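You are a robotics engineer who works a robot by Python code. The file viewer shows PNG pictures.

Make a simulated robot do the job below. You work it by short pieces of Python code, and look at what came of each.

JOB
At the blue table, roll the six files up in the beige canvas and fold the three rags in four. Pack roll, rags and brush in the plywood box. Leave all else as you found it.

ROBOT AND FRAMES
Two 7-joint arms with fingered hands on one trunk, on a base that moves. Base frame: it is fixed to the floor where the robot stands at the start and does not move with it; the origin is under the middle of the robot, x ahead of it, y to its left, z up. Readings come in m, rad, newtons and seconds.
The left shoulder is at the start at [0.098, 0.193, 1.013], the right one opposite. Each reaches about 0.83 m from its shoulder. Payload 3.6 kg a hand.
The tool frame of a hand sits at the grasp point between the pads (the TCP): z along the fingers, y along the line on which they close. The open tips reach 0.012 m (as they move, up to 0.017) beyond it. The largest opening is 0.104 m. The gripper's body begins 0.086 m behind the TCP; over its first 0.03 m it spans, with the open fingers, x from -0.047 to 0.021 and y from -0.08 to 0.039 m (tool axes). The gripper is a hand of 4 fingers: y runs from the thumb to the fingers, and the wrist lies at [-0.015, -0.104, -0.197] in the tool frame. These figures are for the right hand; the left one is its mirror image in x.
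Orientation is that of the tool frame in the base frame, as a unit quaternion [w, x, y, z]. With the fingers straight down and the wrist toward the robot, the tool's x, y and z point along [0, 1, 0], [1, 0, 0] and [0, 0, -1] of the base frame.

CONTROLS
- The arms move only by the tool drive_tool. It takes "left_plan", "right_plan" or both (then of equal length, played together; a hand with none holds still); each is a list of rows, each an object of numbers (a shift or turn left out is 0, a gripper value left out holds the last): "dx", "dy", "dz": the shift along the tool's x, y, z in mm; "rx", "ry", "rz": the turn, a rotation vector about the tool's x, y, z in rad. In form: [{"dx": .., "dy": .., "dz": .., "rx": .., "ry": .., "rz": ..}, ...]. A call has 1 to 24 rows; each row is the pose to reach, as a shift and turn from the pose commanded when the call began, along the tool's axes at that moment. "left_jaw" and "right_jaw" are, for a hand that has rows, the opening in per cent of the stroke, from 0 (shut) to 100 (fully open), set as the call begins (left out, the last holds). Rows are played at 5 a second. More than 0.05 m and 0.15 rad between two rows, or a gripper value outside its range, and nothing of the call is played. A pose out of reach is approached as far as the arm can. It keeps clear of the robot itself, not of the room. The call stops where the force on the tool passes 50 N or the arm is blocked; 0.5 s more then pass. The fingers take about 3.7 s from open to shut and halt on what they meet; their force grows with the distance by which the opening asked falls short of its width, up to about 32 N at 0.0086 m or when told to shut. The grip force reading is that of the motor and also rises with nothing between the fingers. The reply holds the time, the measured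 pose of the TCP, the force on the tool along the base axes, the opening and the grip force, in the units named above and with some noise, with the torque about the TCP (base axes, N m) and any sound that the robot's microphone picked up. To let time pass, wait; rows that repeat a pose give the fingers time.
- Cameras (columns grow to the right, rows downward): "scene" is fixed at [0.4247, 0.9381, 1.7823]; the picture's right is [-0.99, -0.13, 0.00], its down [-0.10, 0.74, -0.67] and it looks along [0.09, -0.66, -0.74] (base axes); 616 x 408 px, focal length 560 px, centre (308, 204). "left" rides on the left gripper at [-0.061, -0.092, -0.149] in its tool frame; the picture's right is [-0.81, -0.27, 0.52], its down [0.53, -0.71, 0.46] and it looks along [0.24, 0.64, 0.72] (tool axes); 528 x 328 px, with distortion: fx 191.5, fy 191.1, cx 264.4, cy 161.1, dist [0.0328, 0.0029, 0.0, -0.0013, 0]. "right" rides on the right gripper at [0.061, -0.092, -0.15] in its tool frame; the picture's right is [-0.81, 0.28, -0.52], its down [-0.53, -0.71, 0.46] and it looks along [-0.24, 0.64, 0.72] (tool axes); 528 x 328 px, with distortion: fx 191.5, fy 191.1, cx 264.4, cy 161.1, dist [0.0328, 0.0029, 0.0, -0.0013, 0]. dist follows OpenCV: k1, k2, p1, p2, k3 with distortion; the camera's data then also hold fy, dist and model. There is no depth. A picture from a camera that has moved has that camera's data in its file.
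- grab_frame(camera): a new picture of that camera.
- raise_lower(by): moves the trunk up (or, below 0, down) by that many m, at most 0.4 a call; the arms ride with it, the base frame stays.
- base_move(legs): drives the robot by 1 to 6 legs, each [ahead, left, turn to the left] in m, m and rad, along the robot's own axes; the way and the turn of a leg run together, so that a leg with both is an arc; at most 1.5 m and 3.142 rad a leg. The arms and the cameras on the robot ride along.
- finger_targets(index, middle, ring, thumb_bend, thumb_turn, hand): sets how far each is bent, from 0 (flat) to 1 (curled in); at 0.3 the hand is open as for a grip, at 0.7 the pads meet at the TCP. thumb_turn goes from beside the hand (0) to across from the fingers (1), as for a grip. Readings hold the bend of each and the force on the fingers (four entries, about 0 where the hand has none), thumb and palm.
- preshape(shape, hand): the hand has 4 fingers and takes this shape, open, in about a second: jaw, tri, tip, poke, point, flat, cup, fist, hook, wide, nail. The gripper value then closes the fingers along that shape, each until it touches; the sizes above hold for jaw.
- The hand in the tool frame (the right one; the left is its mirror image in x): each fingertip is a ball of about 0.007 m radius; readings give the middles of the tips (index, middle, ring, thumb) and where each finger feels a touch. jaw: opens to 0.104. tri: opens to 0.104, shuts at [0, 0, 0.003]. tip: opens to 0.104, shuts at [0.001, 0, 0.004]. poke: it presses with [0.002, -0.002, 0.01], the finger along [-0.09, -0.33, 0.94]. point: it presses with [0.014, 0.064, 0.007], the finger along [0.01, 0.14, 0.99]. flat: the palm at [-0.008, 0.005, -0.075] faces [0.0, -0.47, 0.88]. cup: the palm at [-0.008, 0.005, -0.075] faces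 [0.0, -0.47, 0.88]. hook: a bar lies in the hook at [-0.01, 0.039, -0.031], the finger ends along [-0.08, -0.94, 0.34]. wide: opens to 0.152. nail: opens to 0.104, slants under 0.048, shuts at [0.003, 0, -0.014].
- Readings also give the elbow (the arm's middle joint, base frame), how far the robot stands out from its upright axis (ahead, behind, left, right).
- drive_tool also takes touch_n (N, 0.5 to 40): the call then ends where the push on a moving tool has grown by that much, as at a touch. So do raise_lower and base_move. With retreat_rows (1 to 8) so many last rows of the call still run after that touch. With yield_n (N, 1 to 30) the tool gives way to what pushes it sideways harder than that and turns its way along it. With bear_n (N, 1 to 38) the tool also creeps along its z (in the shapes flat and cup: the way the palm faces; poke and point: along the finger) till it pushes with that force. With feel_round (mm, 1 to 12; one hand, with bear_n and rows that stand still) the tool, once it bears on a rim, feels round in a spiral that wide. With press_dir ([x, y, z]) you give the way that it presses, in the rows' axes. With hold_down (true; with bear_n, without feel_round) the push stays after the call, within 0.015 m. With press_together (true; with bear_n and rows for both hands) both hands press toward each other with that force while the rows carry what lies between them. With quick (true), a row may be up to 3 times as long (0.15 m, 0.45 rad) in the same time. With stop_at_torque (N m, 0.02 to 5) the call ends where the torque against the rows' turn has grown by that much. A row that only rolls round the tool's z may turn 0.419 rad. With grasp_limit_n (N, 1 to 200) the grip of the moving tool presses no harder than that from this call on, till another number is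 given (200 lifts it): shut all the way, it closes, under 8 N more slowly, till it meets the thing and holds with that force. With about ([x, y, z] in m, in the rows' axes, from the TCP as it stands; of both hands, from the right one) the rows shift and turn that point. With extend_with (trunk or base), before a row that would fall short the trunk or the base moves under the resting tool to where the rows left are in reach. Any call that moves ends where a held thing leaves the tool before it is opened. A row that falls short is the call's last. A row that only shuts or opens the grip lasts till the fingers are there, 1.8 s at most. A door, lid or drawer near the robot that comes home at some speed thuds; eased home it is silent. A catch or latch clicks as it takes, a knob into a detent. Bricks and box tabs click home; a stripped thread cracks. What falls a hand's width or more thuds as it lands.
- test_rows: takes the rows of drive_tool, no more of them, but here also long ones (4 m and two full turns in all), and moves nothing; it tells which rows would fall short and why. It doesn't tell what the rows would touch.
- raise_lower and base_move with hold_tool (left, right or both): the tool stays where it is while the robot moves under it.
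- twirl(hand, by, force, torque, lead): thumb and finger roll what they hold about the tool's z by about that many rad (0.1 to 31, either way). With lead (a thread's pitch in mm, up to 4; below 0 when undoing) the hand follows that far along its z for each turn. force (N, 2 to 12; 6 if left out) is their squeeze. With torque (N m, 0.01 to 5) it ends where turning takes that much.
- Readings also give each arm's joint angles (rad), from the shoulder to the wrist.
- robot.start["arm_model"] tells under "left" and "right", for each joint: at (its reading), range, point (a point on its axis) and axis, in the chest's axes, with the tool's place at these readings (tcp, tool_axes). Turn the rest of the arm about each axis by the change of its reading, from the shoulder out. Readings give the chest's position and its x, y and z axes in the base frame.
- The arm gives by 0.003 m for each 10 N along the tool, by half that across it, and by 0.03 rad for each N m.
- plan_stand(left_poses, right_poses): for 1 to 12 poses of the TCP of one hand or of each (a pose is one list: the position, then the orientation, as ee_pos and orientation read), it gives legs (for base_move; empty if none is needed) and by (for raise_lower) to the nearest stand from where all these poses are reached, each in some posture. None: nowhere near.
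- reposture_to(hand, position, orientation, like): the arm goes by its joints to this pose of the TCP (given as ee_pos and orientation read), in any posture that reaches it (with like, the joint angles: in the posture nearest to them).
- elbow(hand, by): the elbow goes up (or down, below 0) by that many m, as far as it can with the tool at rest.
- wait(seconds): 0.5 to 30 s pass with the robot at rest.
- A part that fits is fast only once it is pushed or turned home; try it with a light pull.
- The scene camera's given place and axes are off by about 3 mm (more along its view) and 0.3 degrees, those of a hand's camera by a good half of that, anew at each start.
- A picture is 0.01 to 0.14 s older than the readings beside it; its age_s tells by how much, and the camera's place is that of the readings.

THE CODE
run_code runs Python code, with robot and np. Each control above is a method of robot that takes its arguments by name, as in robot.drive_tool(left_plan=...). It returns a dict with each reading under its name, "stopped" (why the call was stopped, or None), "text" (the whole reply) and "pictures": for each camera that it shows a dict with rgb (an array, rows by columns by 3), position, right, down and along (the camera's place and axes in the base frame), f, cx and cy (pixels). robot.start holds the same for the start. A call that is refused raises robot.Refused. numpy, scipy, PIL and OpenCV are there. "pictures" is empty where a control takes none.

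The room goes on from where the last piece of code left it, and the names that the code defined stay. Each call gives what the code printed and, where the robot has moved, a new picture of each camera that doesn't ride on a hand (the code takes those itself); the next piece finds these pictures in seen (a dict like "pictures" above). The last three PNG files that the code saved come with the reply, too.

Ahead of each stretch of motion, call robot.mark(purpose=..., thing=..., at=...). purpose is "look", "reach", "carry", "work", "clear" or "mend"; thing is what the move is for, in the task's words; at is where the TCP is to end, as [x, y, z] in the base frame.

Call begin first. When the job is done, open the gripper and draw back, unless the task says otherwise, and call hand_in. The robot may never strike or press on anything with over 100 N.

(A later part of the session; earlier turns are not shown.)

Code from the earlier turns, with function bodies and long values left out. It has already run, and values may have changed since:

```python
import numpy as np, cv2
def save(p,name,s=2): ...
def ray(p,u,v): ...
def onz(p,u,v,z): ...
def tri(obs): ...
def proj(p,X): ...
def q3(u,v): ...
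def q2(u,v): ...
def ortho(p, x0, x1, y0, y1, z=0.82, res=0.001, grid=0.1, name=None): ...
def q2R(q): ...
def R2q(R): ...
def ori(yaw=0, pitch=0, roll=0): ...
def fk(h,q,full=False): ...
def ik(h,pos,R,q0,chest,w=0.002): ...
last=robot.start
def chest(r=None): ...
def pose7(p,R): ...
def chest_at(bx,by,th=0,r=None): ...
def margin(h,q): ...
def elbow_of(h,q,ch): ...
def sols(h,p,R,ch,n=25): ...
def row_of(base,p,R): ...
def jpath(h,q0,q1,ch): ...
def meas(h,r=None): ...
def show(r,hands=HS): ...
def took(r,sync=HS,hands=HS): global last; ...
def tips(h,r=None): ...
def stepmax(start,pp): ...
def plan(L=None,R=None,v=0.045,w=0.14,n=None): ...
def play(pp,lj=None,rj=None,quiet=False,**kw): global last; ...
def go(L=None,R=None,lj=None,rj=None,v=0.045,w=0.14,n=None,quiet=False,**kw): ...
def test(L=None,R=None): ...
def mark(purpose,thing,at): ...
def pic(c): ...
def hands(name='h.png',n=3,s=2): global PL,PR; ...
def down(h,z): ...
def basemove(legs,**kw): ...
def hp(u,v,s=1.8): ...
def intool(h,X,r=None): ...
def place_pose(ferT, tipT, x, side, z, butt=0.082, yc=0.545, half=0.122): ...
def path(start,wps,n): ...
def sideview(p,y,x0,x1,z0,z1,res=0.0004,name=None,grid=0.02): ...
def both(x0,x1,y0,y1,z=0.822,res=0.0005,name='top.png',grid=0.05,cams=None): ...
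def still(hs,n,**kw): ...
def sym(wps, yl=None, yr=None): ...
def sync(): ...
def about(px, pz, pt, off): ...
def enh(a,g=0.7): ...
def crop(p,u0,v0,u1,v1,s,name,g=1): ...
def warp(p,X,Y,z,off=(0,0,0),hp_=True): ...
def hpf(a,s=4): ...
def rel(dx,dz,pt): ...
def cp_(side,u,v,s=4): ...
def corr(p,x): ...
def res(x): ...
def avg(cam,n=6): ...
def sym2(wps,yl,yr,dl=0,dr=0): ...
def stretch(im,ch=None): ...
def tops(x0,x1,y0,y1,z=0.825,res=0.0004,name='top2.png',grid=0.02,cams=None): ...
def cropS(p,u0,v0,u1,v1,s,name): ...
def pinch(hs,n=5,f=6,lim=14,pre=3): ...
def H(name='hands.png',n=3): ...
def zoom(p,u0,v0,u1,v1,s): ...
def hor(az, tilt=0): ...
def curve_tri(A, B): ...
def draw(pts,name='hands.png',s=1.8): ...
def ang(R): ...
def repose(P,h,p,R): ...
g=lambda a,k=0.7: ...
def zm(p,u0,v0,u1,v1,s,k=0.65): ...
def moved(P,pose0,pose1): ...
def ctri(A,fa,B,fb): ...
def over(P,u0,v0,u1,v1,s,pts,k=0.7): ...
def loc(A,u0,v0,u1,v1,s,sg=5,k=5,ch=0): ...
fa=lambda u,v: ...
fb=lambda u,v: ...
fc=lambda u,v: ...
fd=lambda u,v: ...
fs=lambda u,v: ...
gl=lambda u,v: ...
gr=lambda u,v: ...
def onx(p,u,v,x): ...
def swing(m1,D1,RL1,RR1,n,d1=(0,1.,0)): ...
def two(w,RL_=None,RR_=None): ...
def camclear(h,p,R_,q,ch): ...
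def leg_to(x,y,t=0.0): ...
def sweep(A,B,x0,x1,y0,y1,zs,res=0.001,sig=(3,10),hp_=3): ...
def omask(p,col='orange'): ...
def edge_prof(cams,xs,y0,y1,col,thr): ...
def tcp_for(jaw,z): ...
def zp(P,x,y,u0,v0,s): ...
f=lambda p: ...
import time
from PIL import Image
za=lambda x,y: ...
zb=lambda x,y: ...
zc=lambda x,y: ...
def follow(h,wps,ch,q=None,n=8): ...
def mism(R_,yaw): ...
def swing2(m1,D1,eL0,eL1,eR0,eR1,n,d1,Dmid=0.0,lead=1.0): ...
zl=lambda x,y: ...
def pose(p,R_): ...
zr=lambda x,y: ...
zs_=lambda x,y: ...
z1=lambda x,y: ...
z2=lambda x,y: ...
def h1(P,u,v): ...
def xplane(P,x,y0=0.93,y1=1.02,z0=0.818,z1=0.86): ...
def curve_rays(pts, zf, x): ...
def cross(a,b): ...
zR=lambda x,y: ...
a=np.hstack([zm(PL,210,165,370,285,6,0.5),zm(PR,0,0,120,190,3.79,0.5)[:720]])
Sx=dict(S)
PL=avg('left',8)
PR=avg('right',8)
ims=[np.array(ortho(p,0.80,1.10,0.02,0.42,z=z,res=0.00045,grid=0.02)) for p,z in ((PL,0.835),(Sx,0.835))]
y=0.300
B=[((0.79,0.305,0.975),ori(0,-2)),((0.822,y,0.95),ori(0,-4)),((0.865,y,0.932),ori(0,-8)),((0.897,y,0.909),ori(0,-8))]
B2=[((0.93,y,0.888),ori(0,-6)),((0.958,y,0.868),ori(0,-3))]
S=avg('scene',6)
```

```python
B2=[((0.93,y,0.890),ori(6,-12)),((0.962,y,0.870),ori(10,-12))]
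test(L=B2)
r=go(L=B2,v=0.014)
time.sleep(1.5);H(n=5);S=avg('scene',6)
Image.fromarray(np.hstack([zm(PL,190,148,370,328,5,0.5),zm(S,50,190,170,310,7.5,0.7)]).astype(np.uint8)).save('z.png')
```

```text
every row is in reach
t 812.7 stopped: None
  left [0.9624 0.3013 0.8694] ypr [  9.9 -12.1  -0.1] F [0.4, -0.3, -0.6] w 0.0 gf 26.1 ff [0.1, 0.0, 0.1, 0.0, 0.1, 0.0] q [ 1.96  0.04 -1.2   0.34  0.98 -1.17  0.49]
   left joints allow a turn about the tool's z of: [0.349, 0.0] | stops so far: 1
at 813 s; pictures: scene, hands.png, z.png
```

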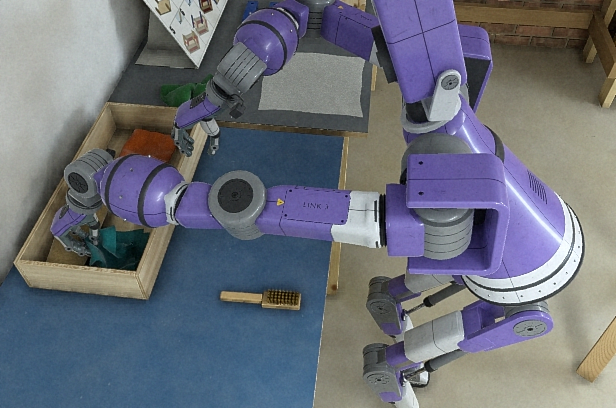

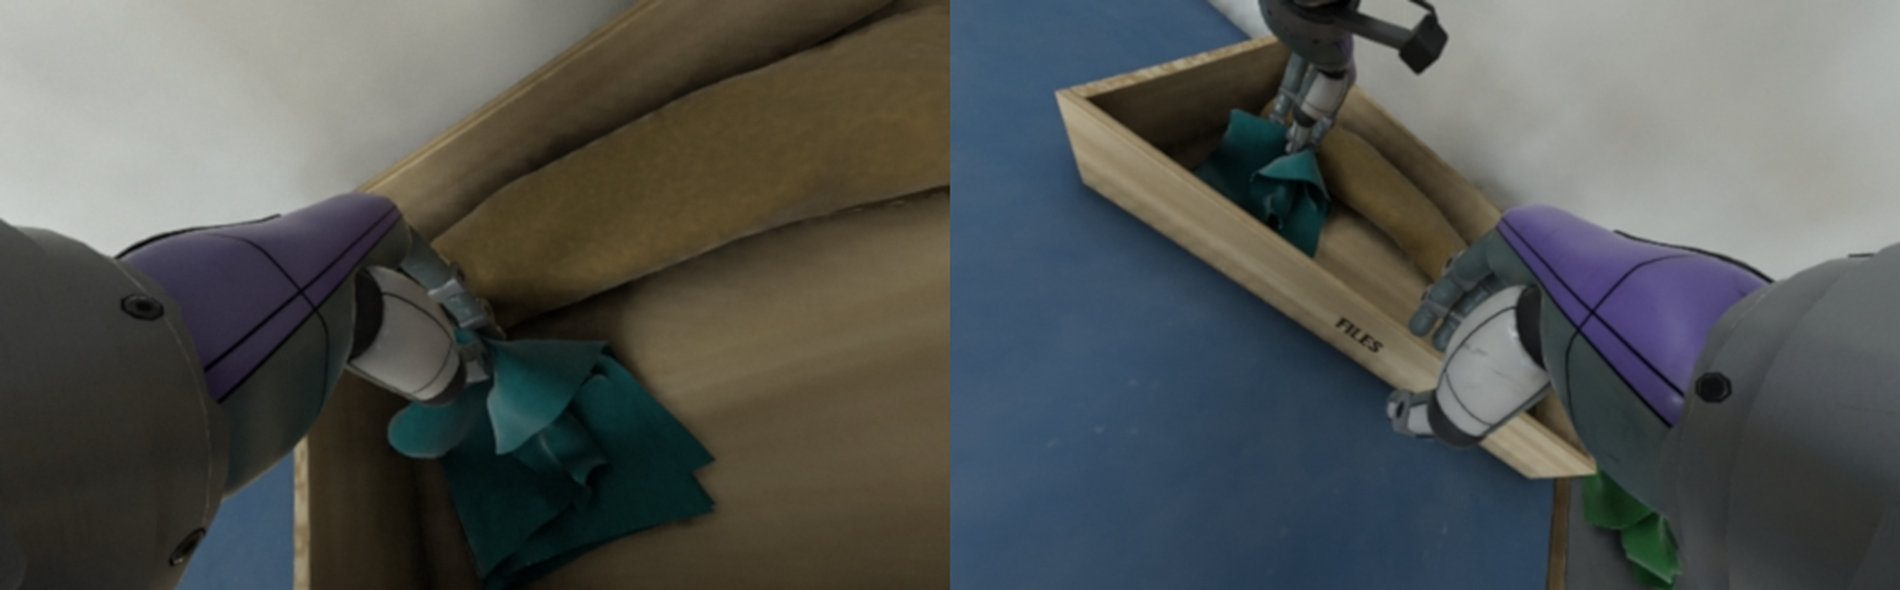

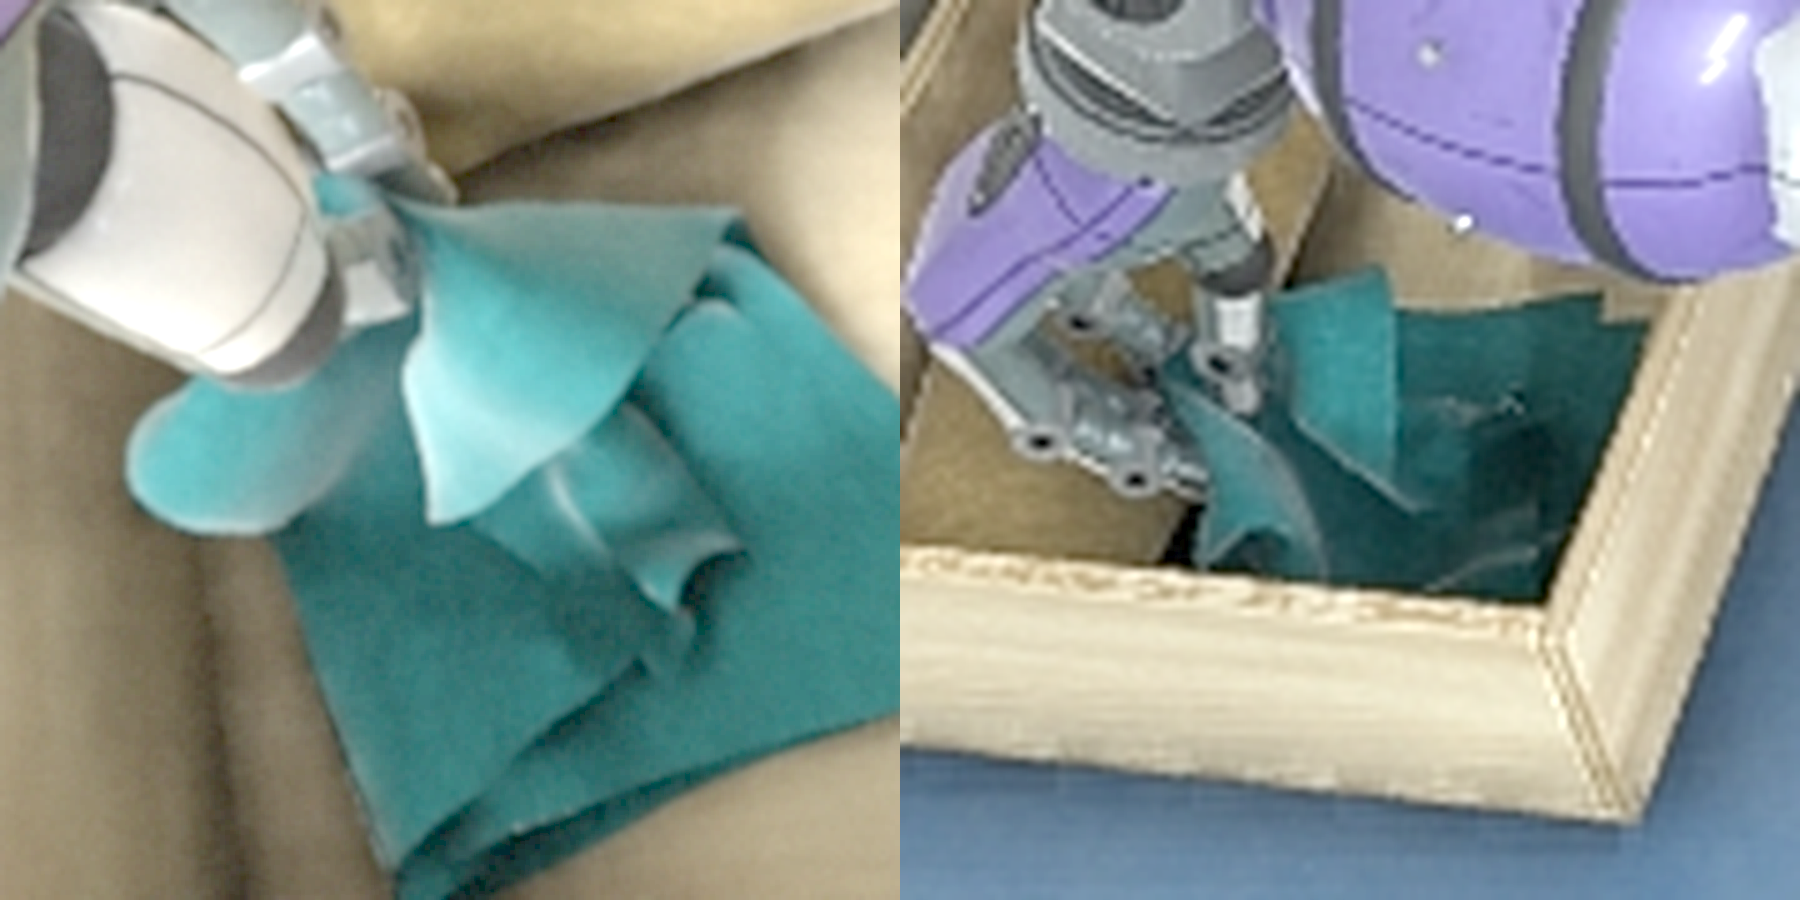

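```python
mark('clear','teal rag',[0.93,0.29,0.93])
r=go(L=[((0.961,y,0.866),ori(8,-3)),((0.966,y,0.870),ori(8,2))],n=6,lj=24,quiet=True)
r=go(L=[((0.972,y,0.89),ori(6,4)),((0.955,0.305,0.935),ori(2,2))],v=0.015)
time.sleep(2);H(n=6);S=avg('scene',8)
Image.fromarray(np.hstack([zm(PL,200,148,380,328,5,0.5),zm(S,60,200,170,310,8.19,0.6)[:900]]).astype(np.uint8)).save('z.png')
```

```text
t 816.5 stopped: None
  left [0.9551 0.3054 0.9349] ypr [2.1 1.9 0.1] F [0.5, 0.2, -0.3] w 0.0255 gf 0.0 ff [0.0, 0.1, 0.1, 0.1, 0.1, 0.0] q [ 1.94  0.39 -1.25  1.1   0.87 -1.2   0.74]
   left joints allow a turn about the tool's z of: [1.047, -1.047] | stops so far: 1
at 817 s; pictures: scene, hands.png, z.png
```

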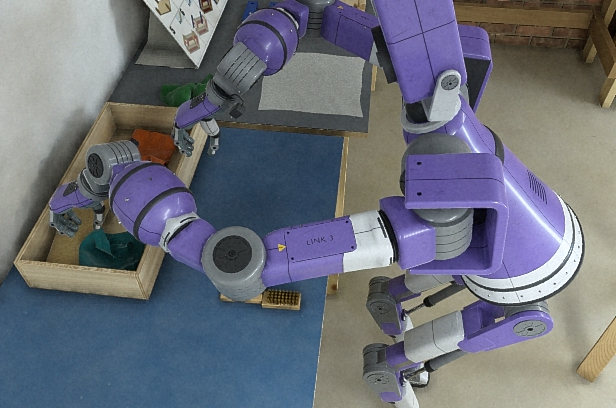

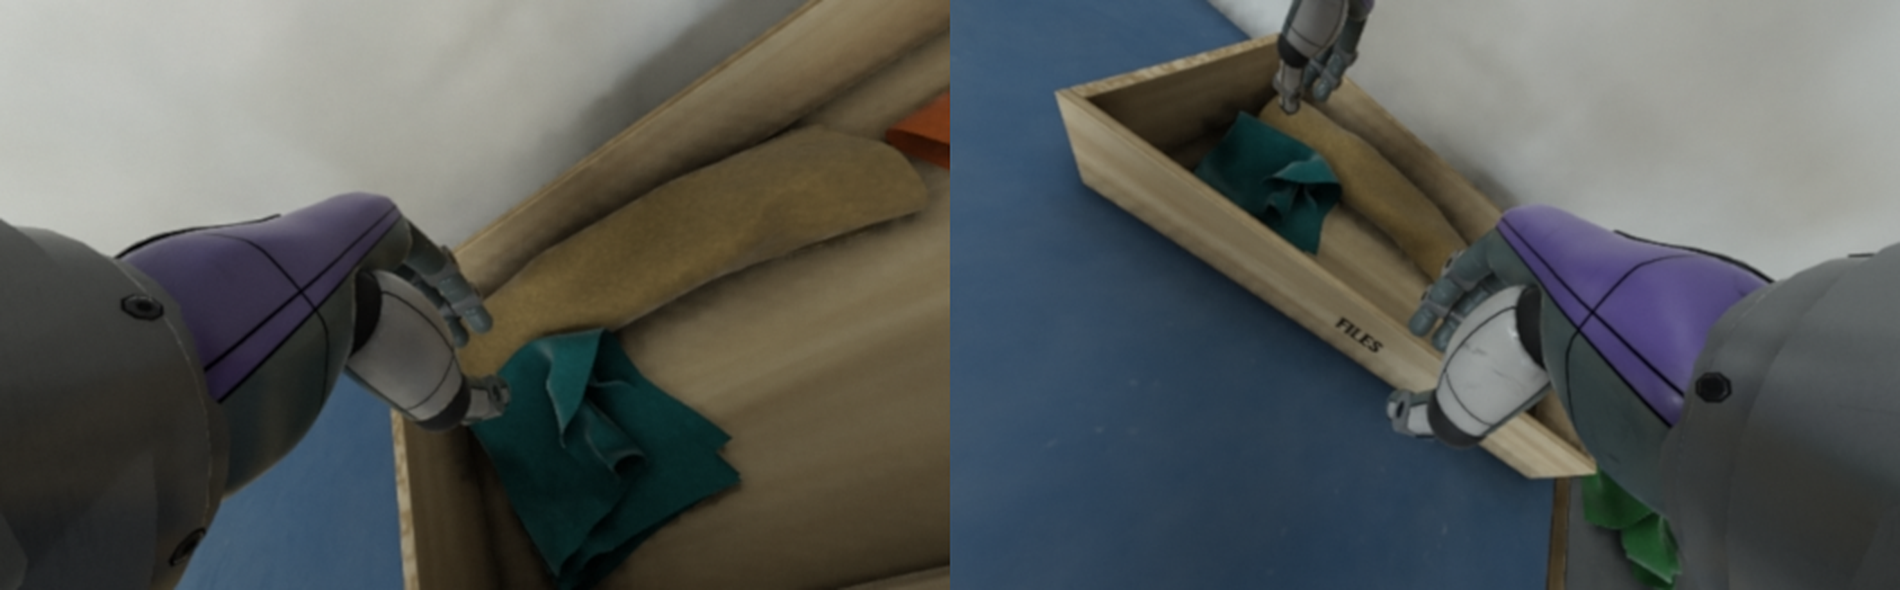

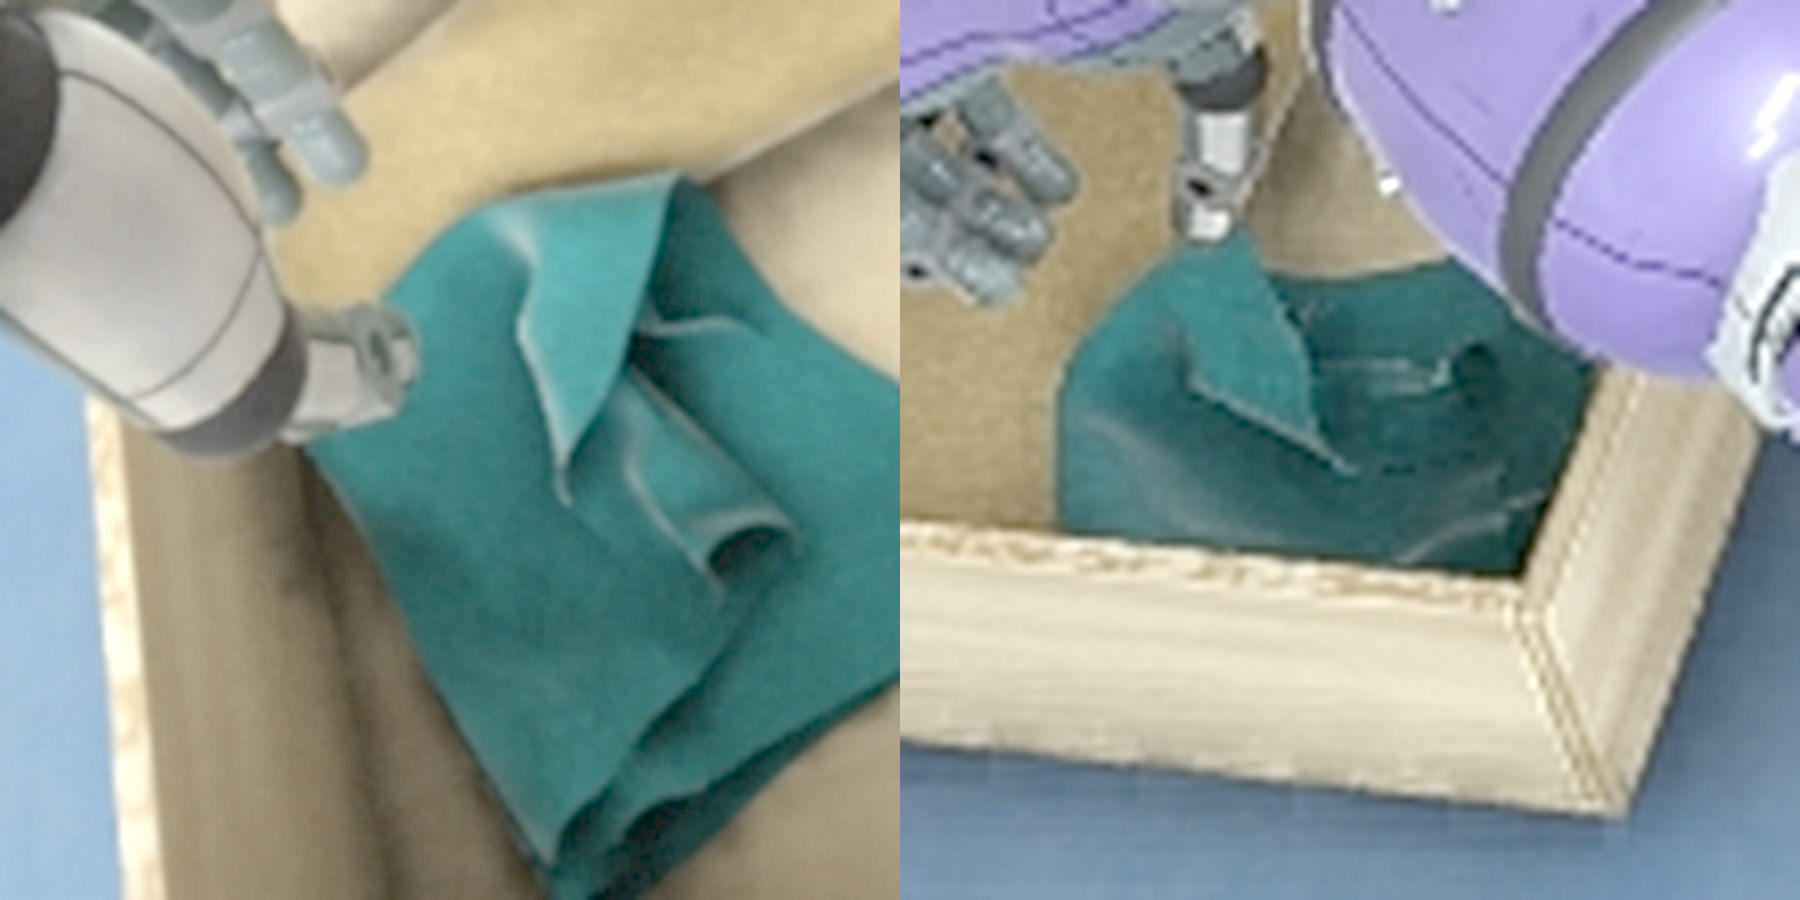

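```python
PL=avg('left',16);PR=avg('right',16);S=avg('scene',16);Sx=dict(S);Sx['position']=np.array(S['position'])+[0.002,0.011,0]
def tz(p,u0,v0,u1,v1,s,k=0.6):
    a=np.array(Image.fromarray(p['rgb'][v0:v1,u0:u1]).resize((int((u1-u0)*s),int((v1-v0)*s)),Image.LANCZOS)).astype(float)
    m=(a[...,1]>a[...,0]+8);top=np.percentile(a.max(2)[m],99.5)
    return (255*(a/top).clip(0,1)**k).astype(np.uint8)
Image.fromarray(tz(PL,255,170,425,328,8,0.8)).save('z.png')
Image.fromarray(np.hstack([tz(PR,130,55,225,150,9.5,0.8),tz(S,72,215,152,295,11.3,0.8)[:902]])).save('z1.png')
Image.fromarray(np.hstack([np.array(stretch(ortho(p,0.82,1.02,0.19,0.39,z=0.836,res=0.00025,grid=0.02))) for p in (PL,Sx)])).save('s0.png')
```

```text
at 817 s; pictures: z.png, z1.png, s0.png
```

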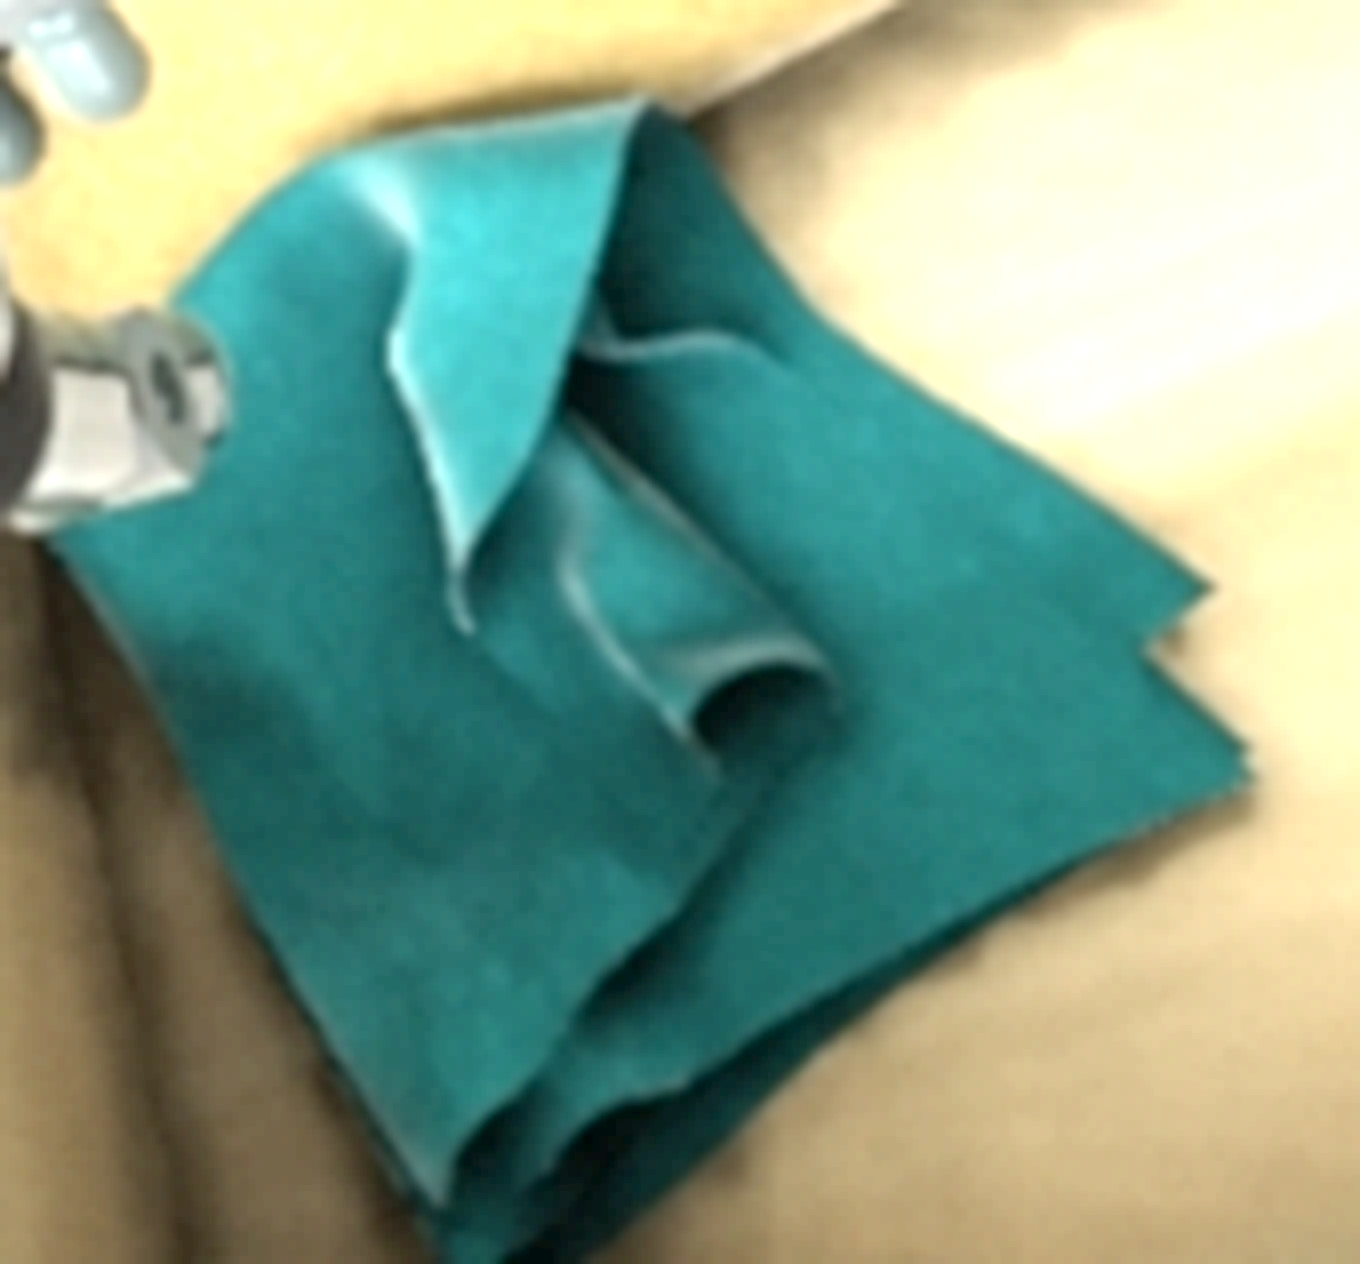

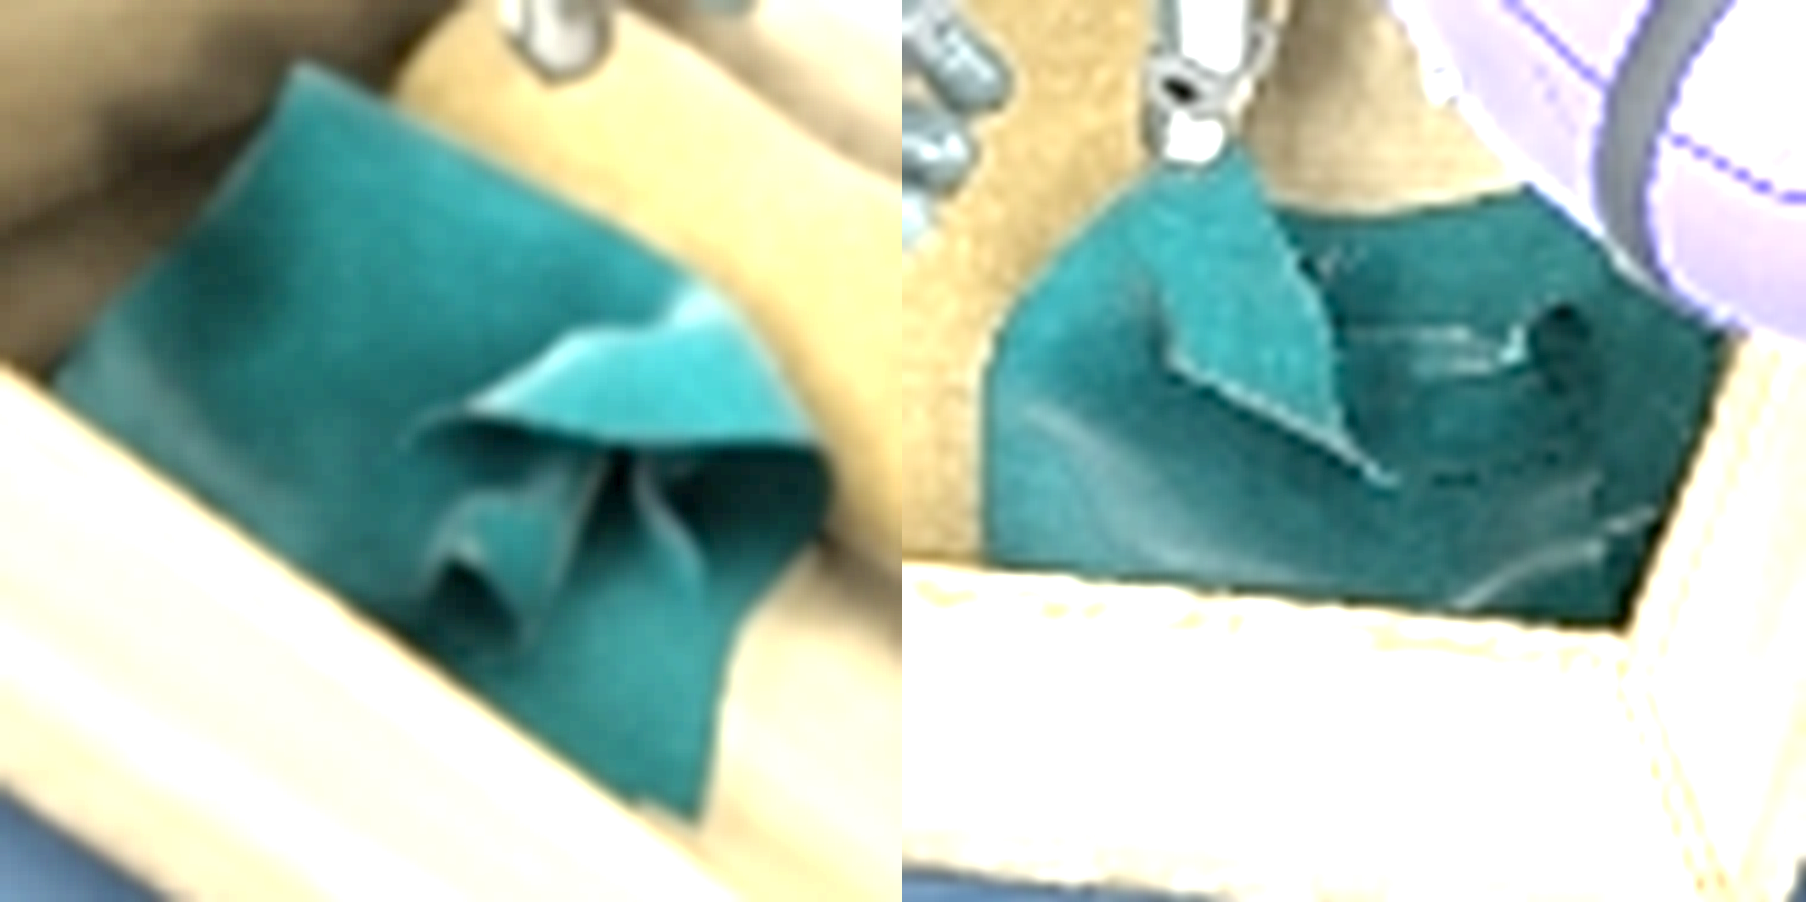

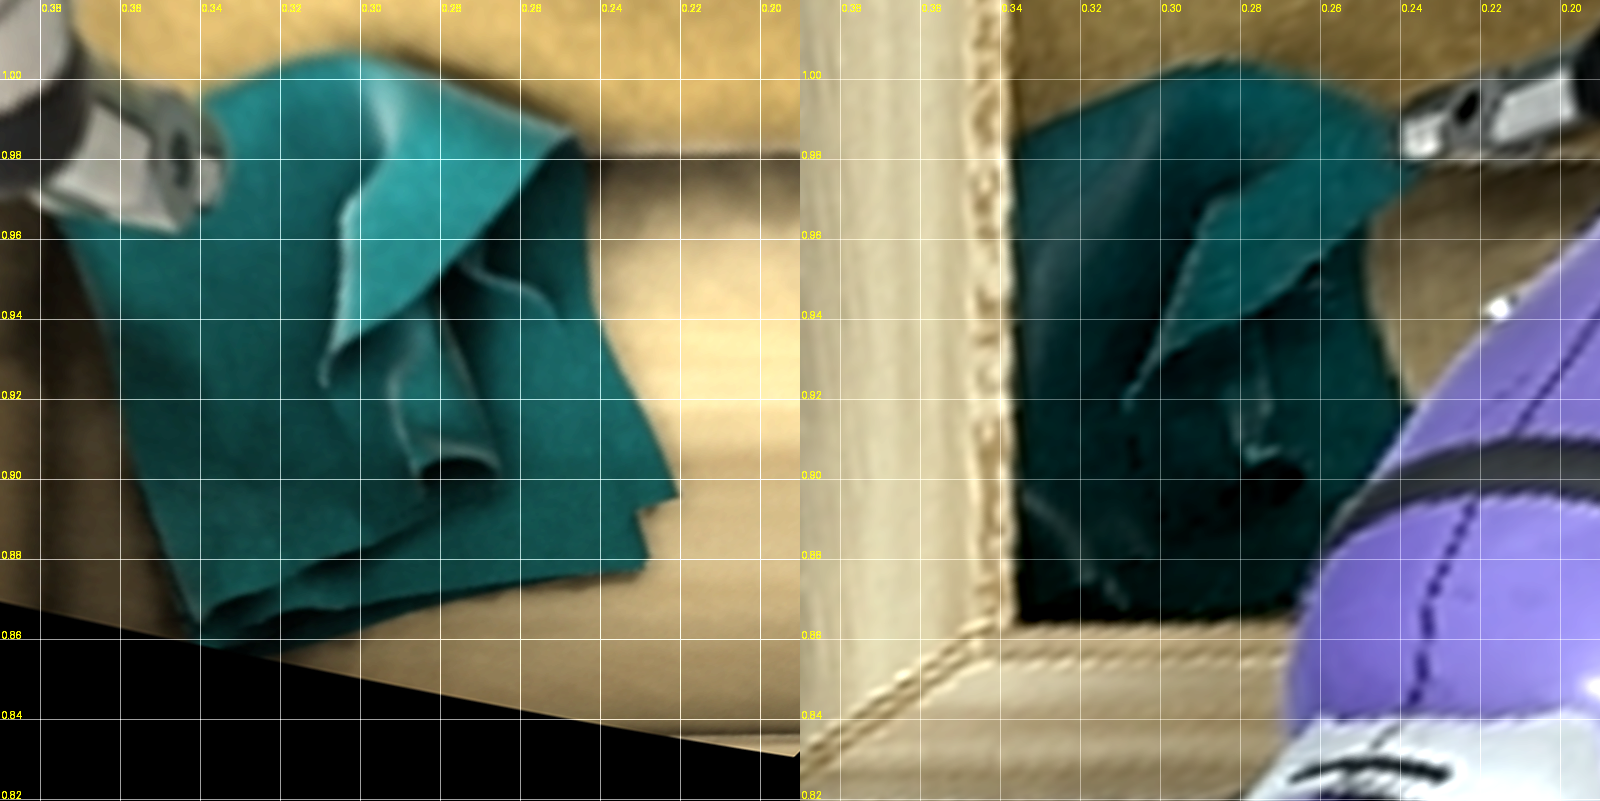

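```python
zl=lambda x,y: zp(PL,x,y,255,170,8); zr=lambda x,y: zp(PR,x,y,130,55,9.5); zs_=lambda x,y: zp(Sx,x-902,y,72,215,11.3)
for n_,a,b,c in [('loop',(645,100),(822,445),None),('knee',(395,355),(575,335),(1172,355)),('tip',(468,628),(410,440),(1392,482)),('tip2',(458,560),(470,412),(1340,440)),('start',(330,165),(700,290),None),('roll foot',(838,700),(525,645),None),('roll top',(760,660),(460,545),None),('roll in',(700,735),(425,595),None),('inner corner',(590,345),(635,465),None),('L1 corner',(1212,588),(697,825),None)]:
    ob=[zl(*a),zr(*b)]+([zs_(*c)] if c else []);x,e=tri(ob);print(n_,x.round(3),e)
```

```text
loop [0.973 0.248 0.861] [0.0016, 0.0016]
knee [0.959 0.299 0.854] [0.0004, 0.0002, 0.0004]
tip [0.922 0.308 0.837] [0.0018, 0.0025, 0.0038]
tip2 [0.931 0.303 0.843] [0.0012, 0.0034, 0.0031]
start [0.996 0.295 0.852] [0.0023, 0.0023]
roll foot [0.899 0.264 0.84 ] [0.0013, 0.0013]
roll top [0.901 0.275 0.852] [0.0051, 0.0051]
roll in [0.902 0.285 0.83 ] [0.0003, 0.0003]
inner corner [0.95  0.274 0.844] [0.0013, 0.0013]
L1 corner [0.897 0.22  0.828] [0.0003, 0.0003]
at 817 s; pictures: none, as the robot has not moved
```

```python
sync()
Rp=ori(0,4)
mark('mend','teal rag',[0.915,0.21,0.8475])
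go(L=[((0.928,0.325,0.875),Rp),((0.926,0.326,0.8475),Rp)],v=0.02,lj=35,quiet=True)
r=go(L=[((0.921,0.275,0.847),Rp)],v=0.008)
H(n=4);S=avg('scene',6)
Image.fromarray(np.hstack([tz(PL,235,148,415,328,5,0.7),tz(PR,130,55,240,165,8.19,0.7)[:900]])).save('z.png')
```

```text
t 820.6 stopped: None
  left [0.9215 0.2753 0.8472] ypr [0.  4.1 0. ] F [0.2, -0.4, 0.0] w 0.037 gf 0.1 ff [0.0, 0.1, 0.0, 0.0, 0.0, 0.1] q [ 1.78  0.43 -1.33  1.29  0.7  -1.11  0.94]
   left joints allow a turn about the tool's z of: [1.222, -1.222] | stops so far: 1
at 821 s; pictures: scene, hands.png, z.png
```

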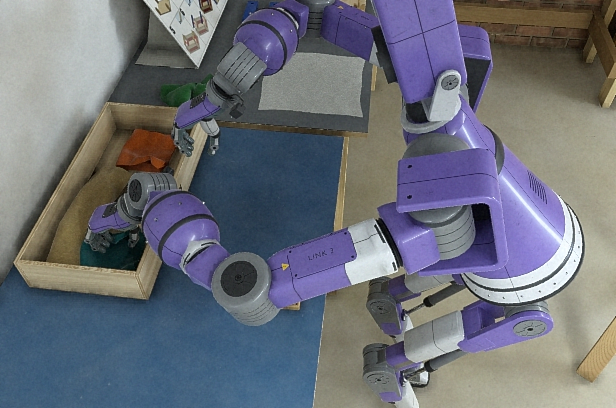

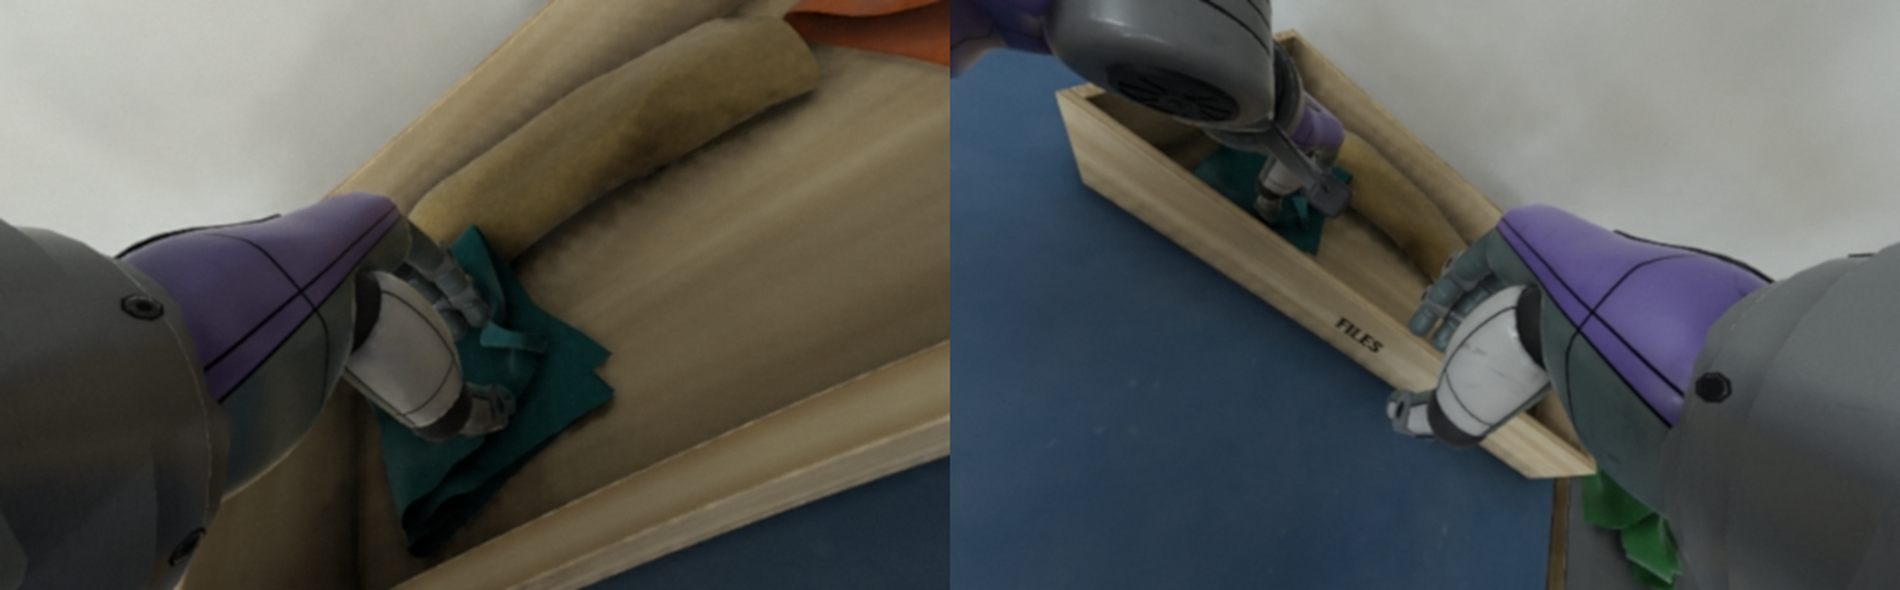

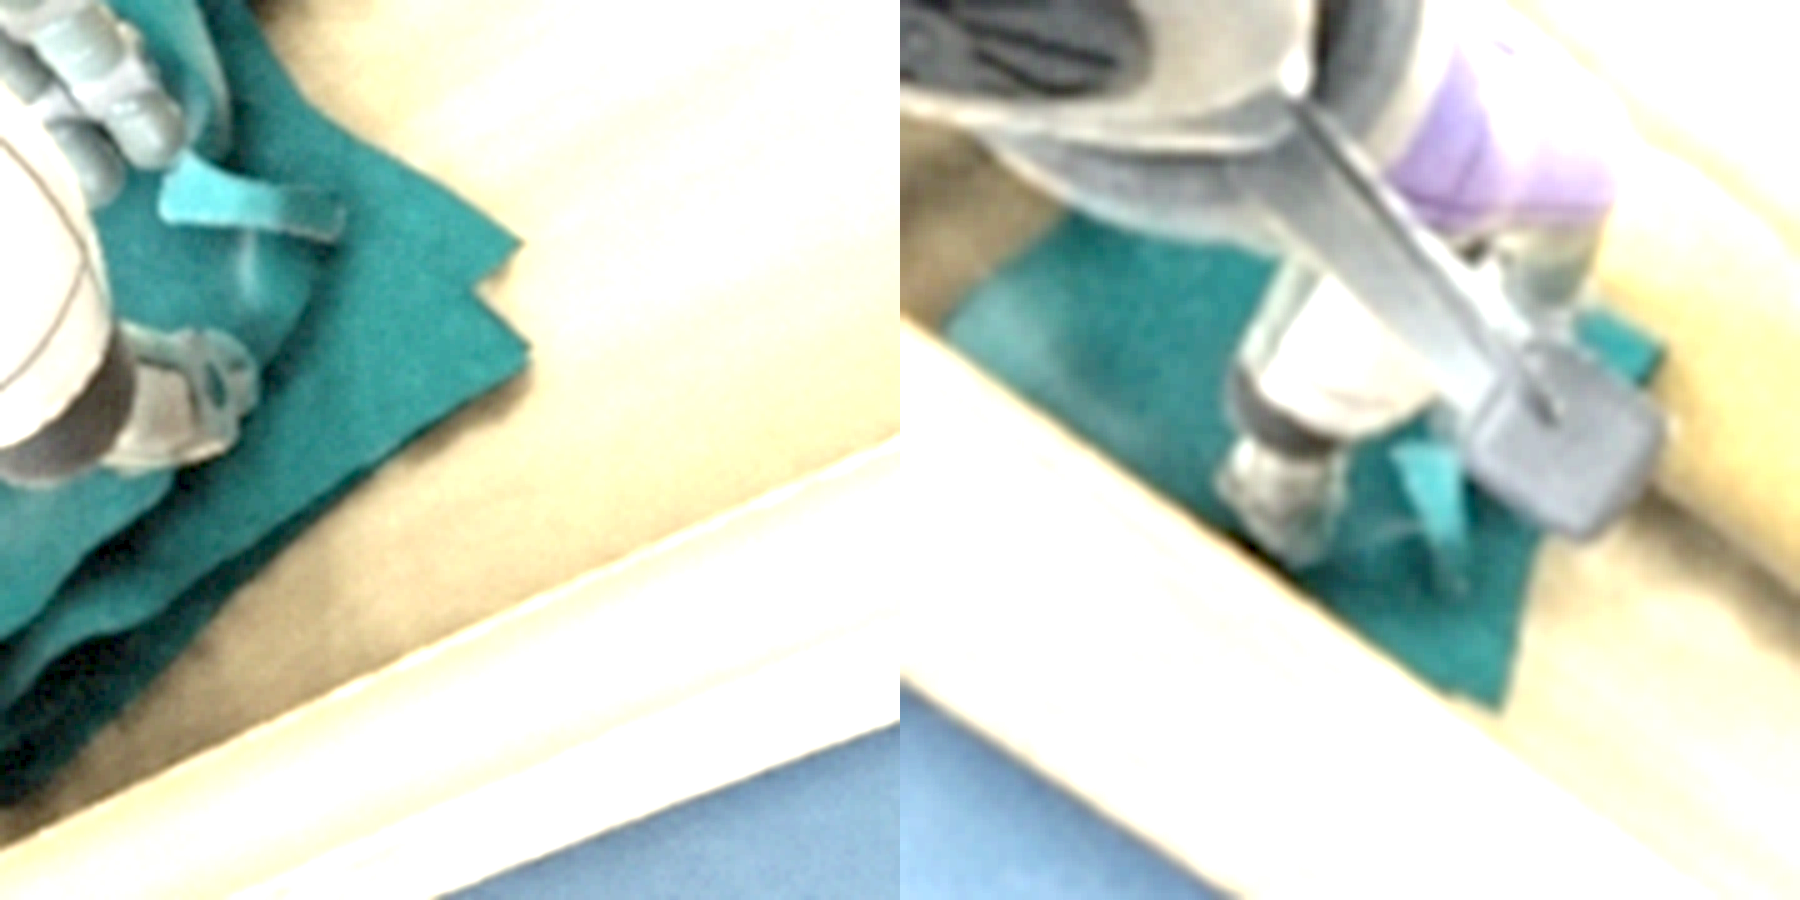

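```python
go(R=[((0.72,0.02,0.99),ori(5,0))],v=0.03,quiet=True)
r=go(L=[((0.918,0.24,0.8465),Rp),((0.914,0.205,0.8465),Rp)],v=0.009,quiet=True)
r=go(L=[((0.914,0.20,0.87),Rp),((0.925,0.25,0.925),ori(0,2)),((0.935,0.30,0.94),ori(0,2))],v=0.025)
time.sleep(1.5);H(n=10);S=avg('scene',6)
Image.fromarray(tz(PL,245,148,425,328,7,0.8)).save('z.png')
```

```text
t 826.9 stopped: None
  left [0.936  0.3006 0.9401] ypr [ 0.   2.2 -0.2] F [0.4, -0.3, -0.2] w 0.037 gf 0.1 ff [0.0, 0.1, 0.1, 0.0, 0.0, 0.1] q [ 1.92  0.45 -1.24  1.24  0.87 -1.23  0.77]
   left joints allow a turn about the tool's z of: [1.047, -1.222] | stops so far: 1
at 827 s; pictures: scene, hands.png, z.png
```

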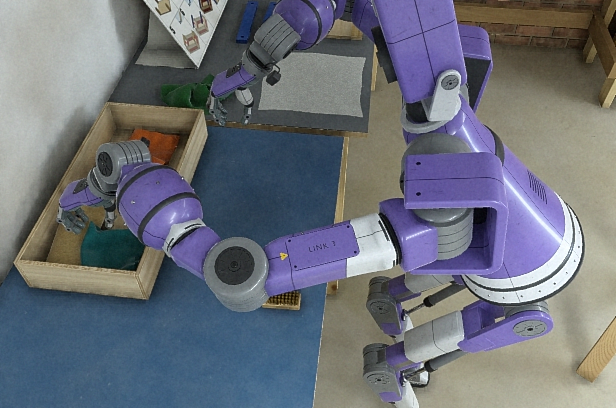

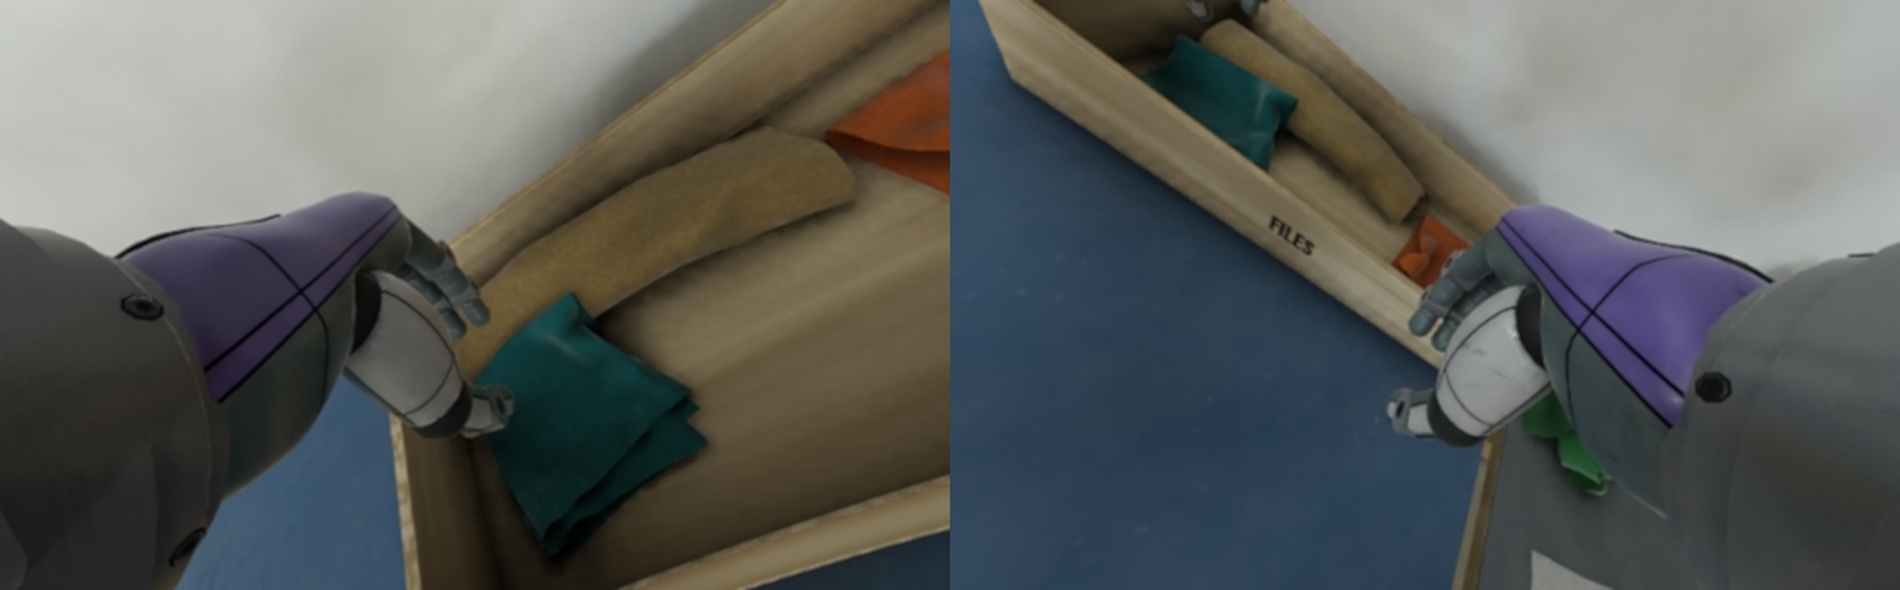

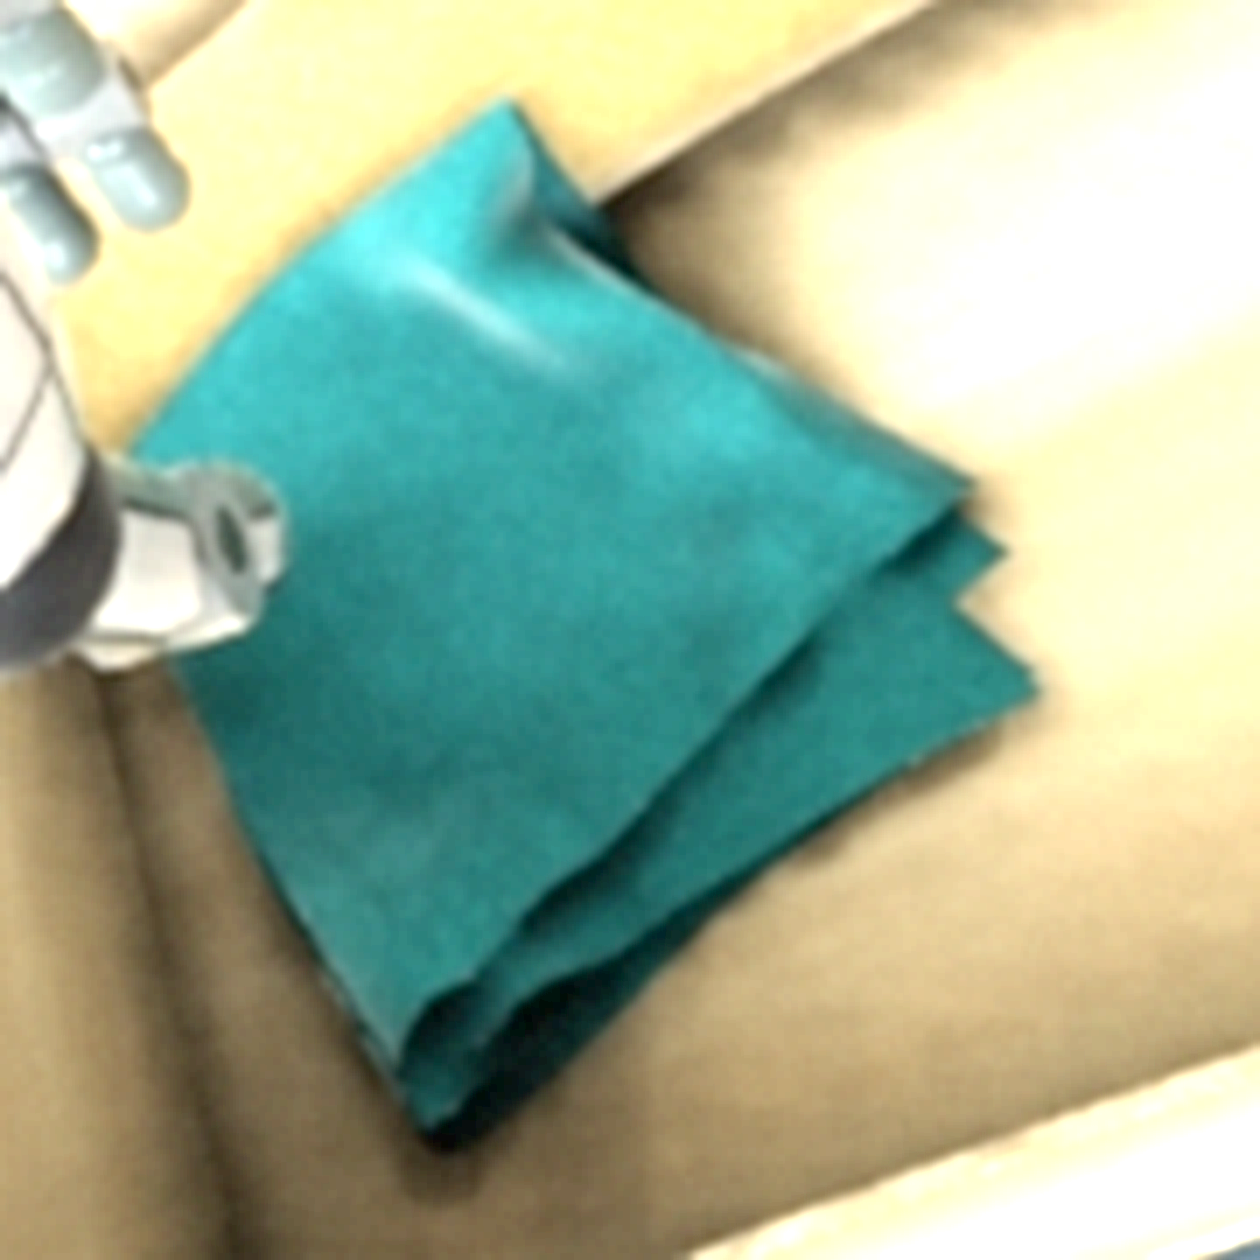

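```python
zl=lambda x,y: zp(PL,x,y,245,148,7)
for n_,a,z in [('top',(975,485),0.838),('L1',(1008,550),0.831),('L2',(1040,688),0.832),('+y top',(400,1070),0.84),('+y bot',(440,1150),0.831),('fold -y',(510,100),0.858)]:
    print(n_,onz(*zl(*a),z).round(3))
Image.fromarray(stretch(ortho(PL,0.82,1.08,0.02,0.39,z=0.835,res=0.0003,grid=0.02))).save('s0.png')
```

```text
top [0.904 0.218 0.838]
L1 [0.896 0.22  0.831]
L2 [0.878 0.228 0.832]
+y top [0.864 0.34  0.84 ]
+y bot [0.854 0.341 0.831]
fold -y [0.997 0.245 0.858]
at 827 s; pictures: s0.png
```

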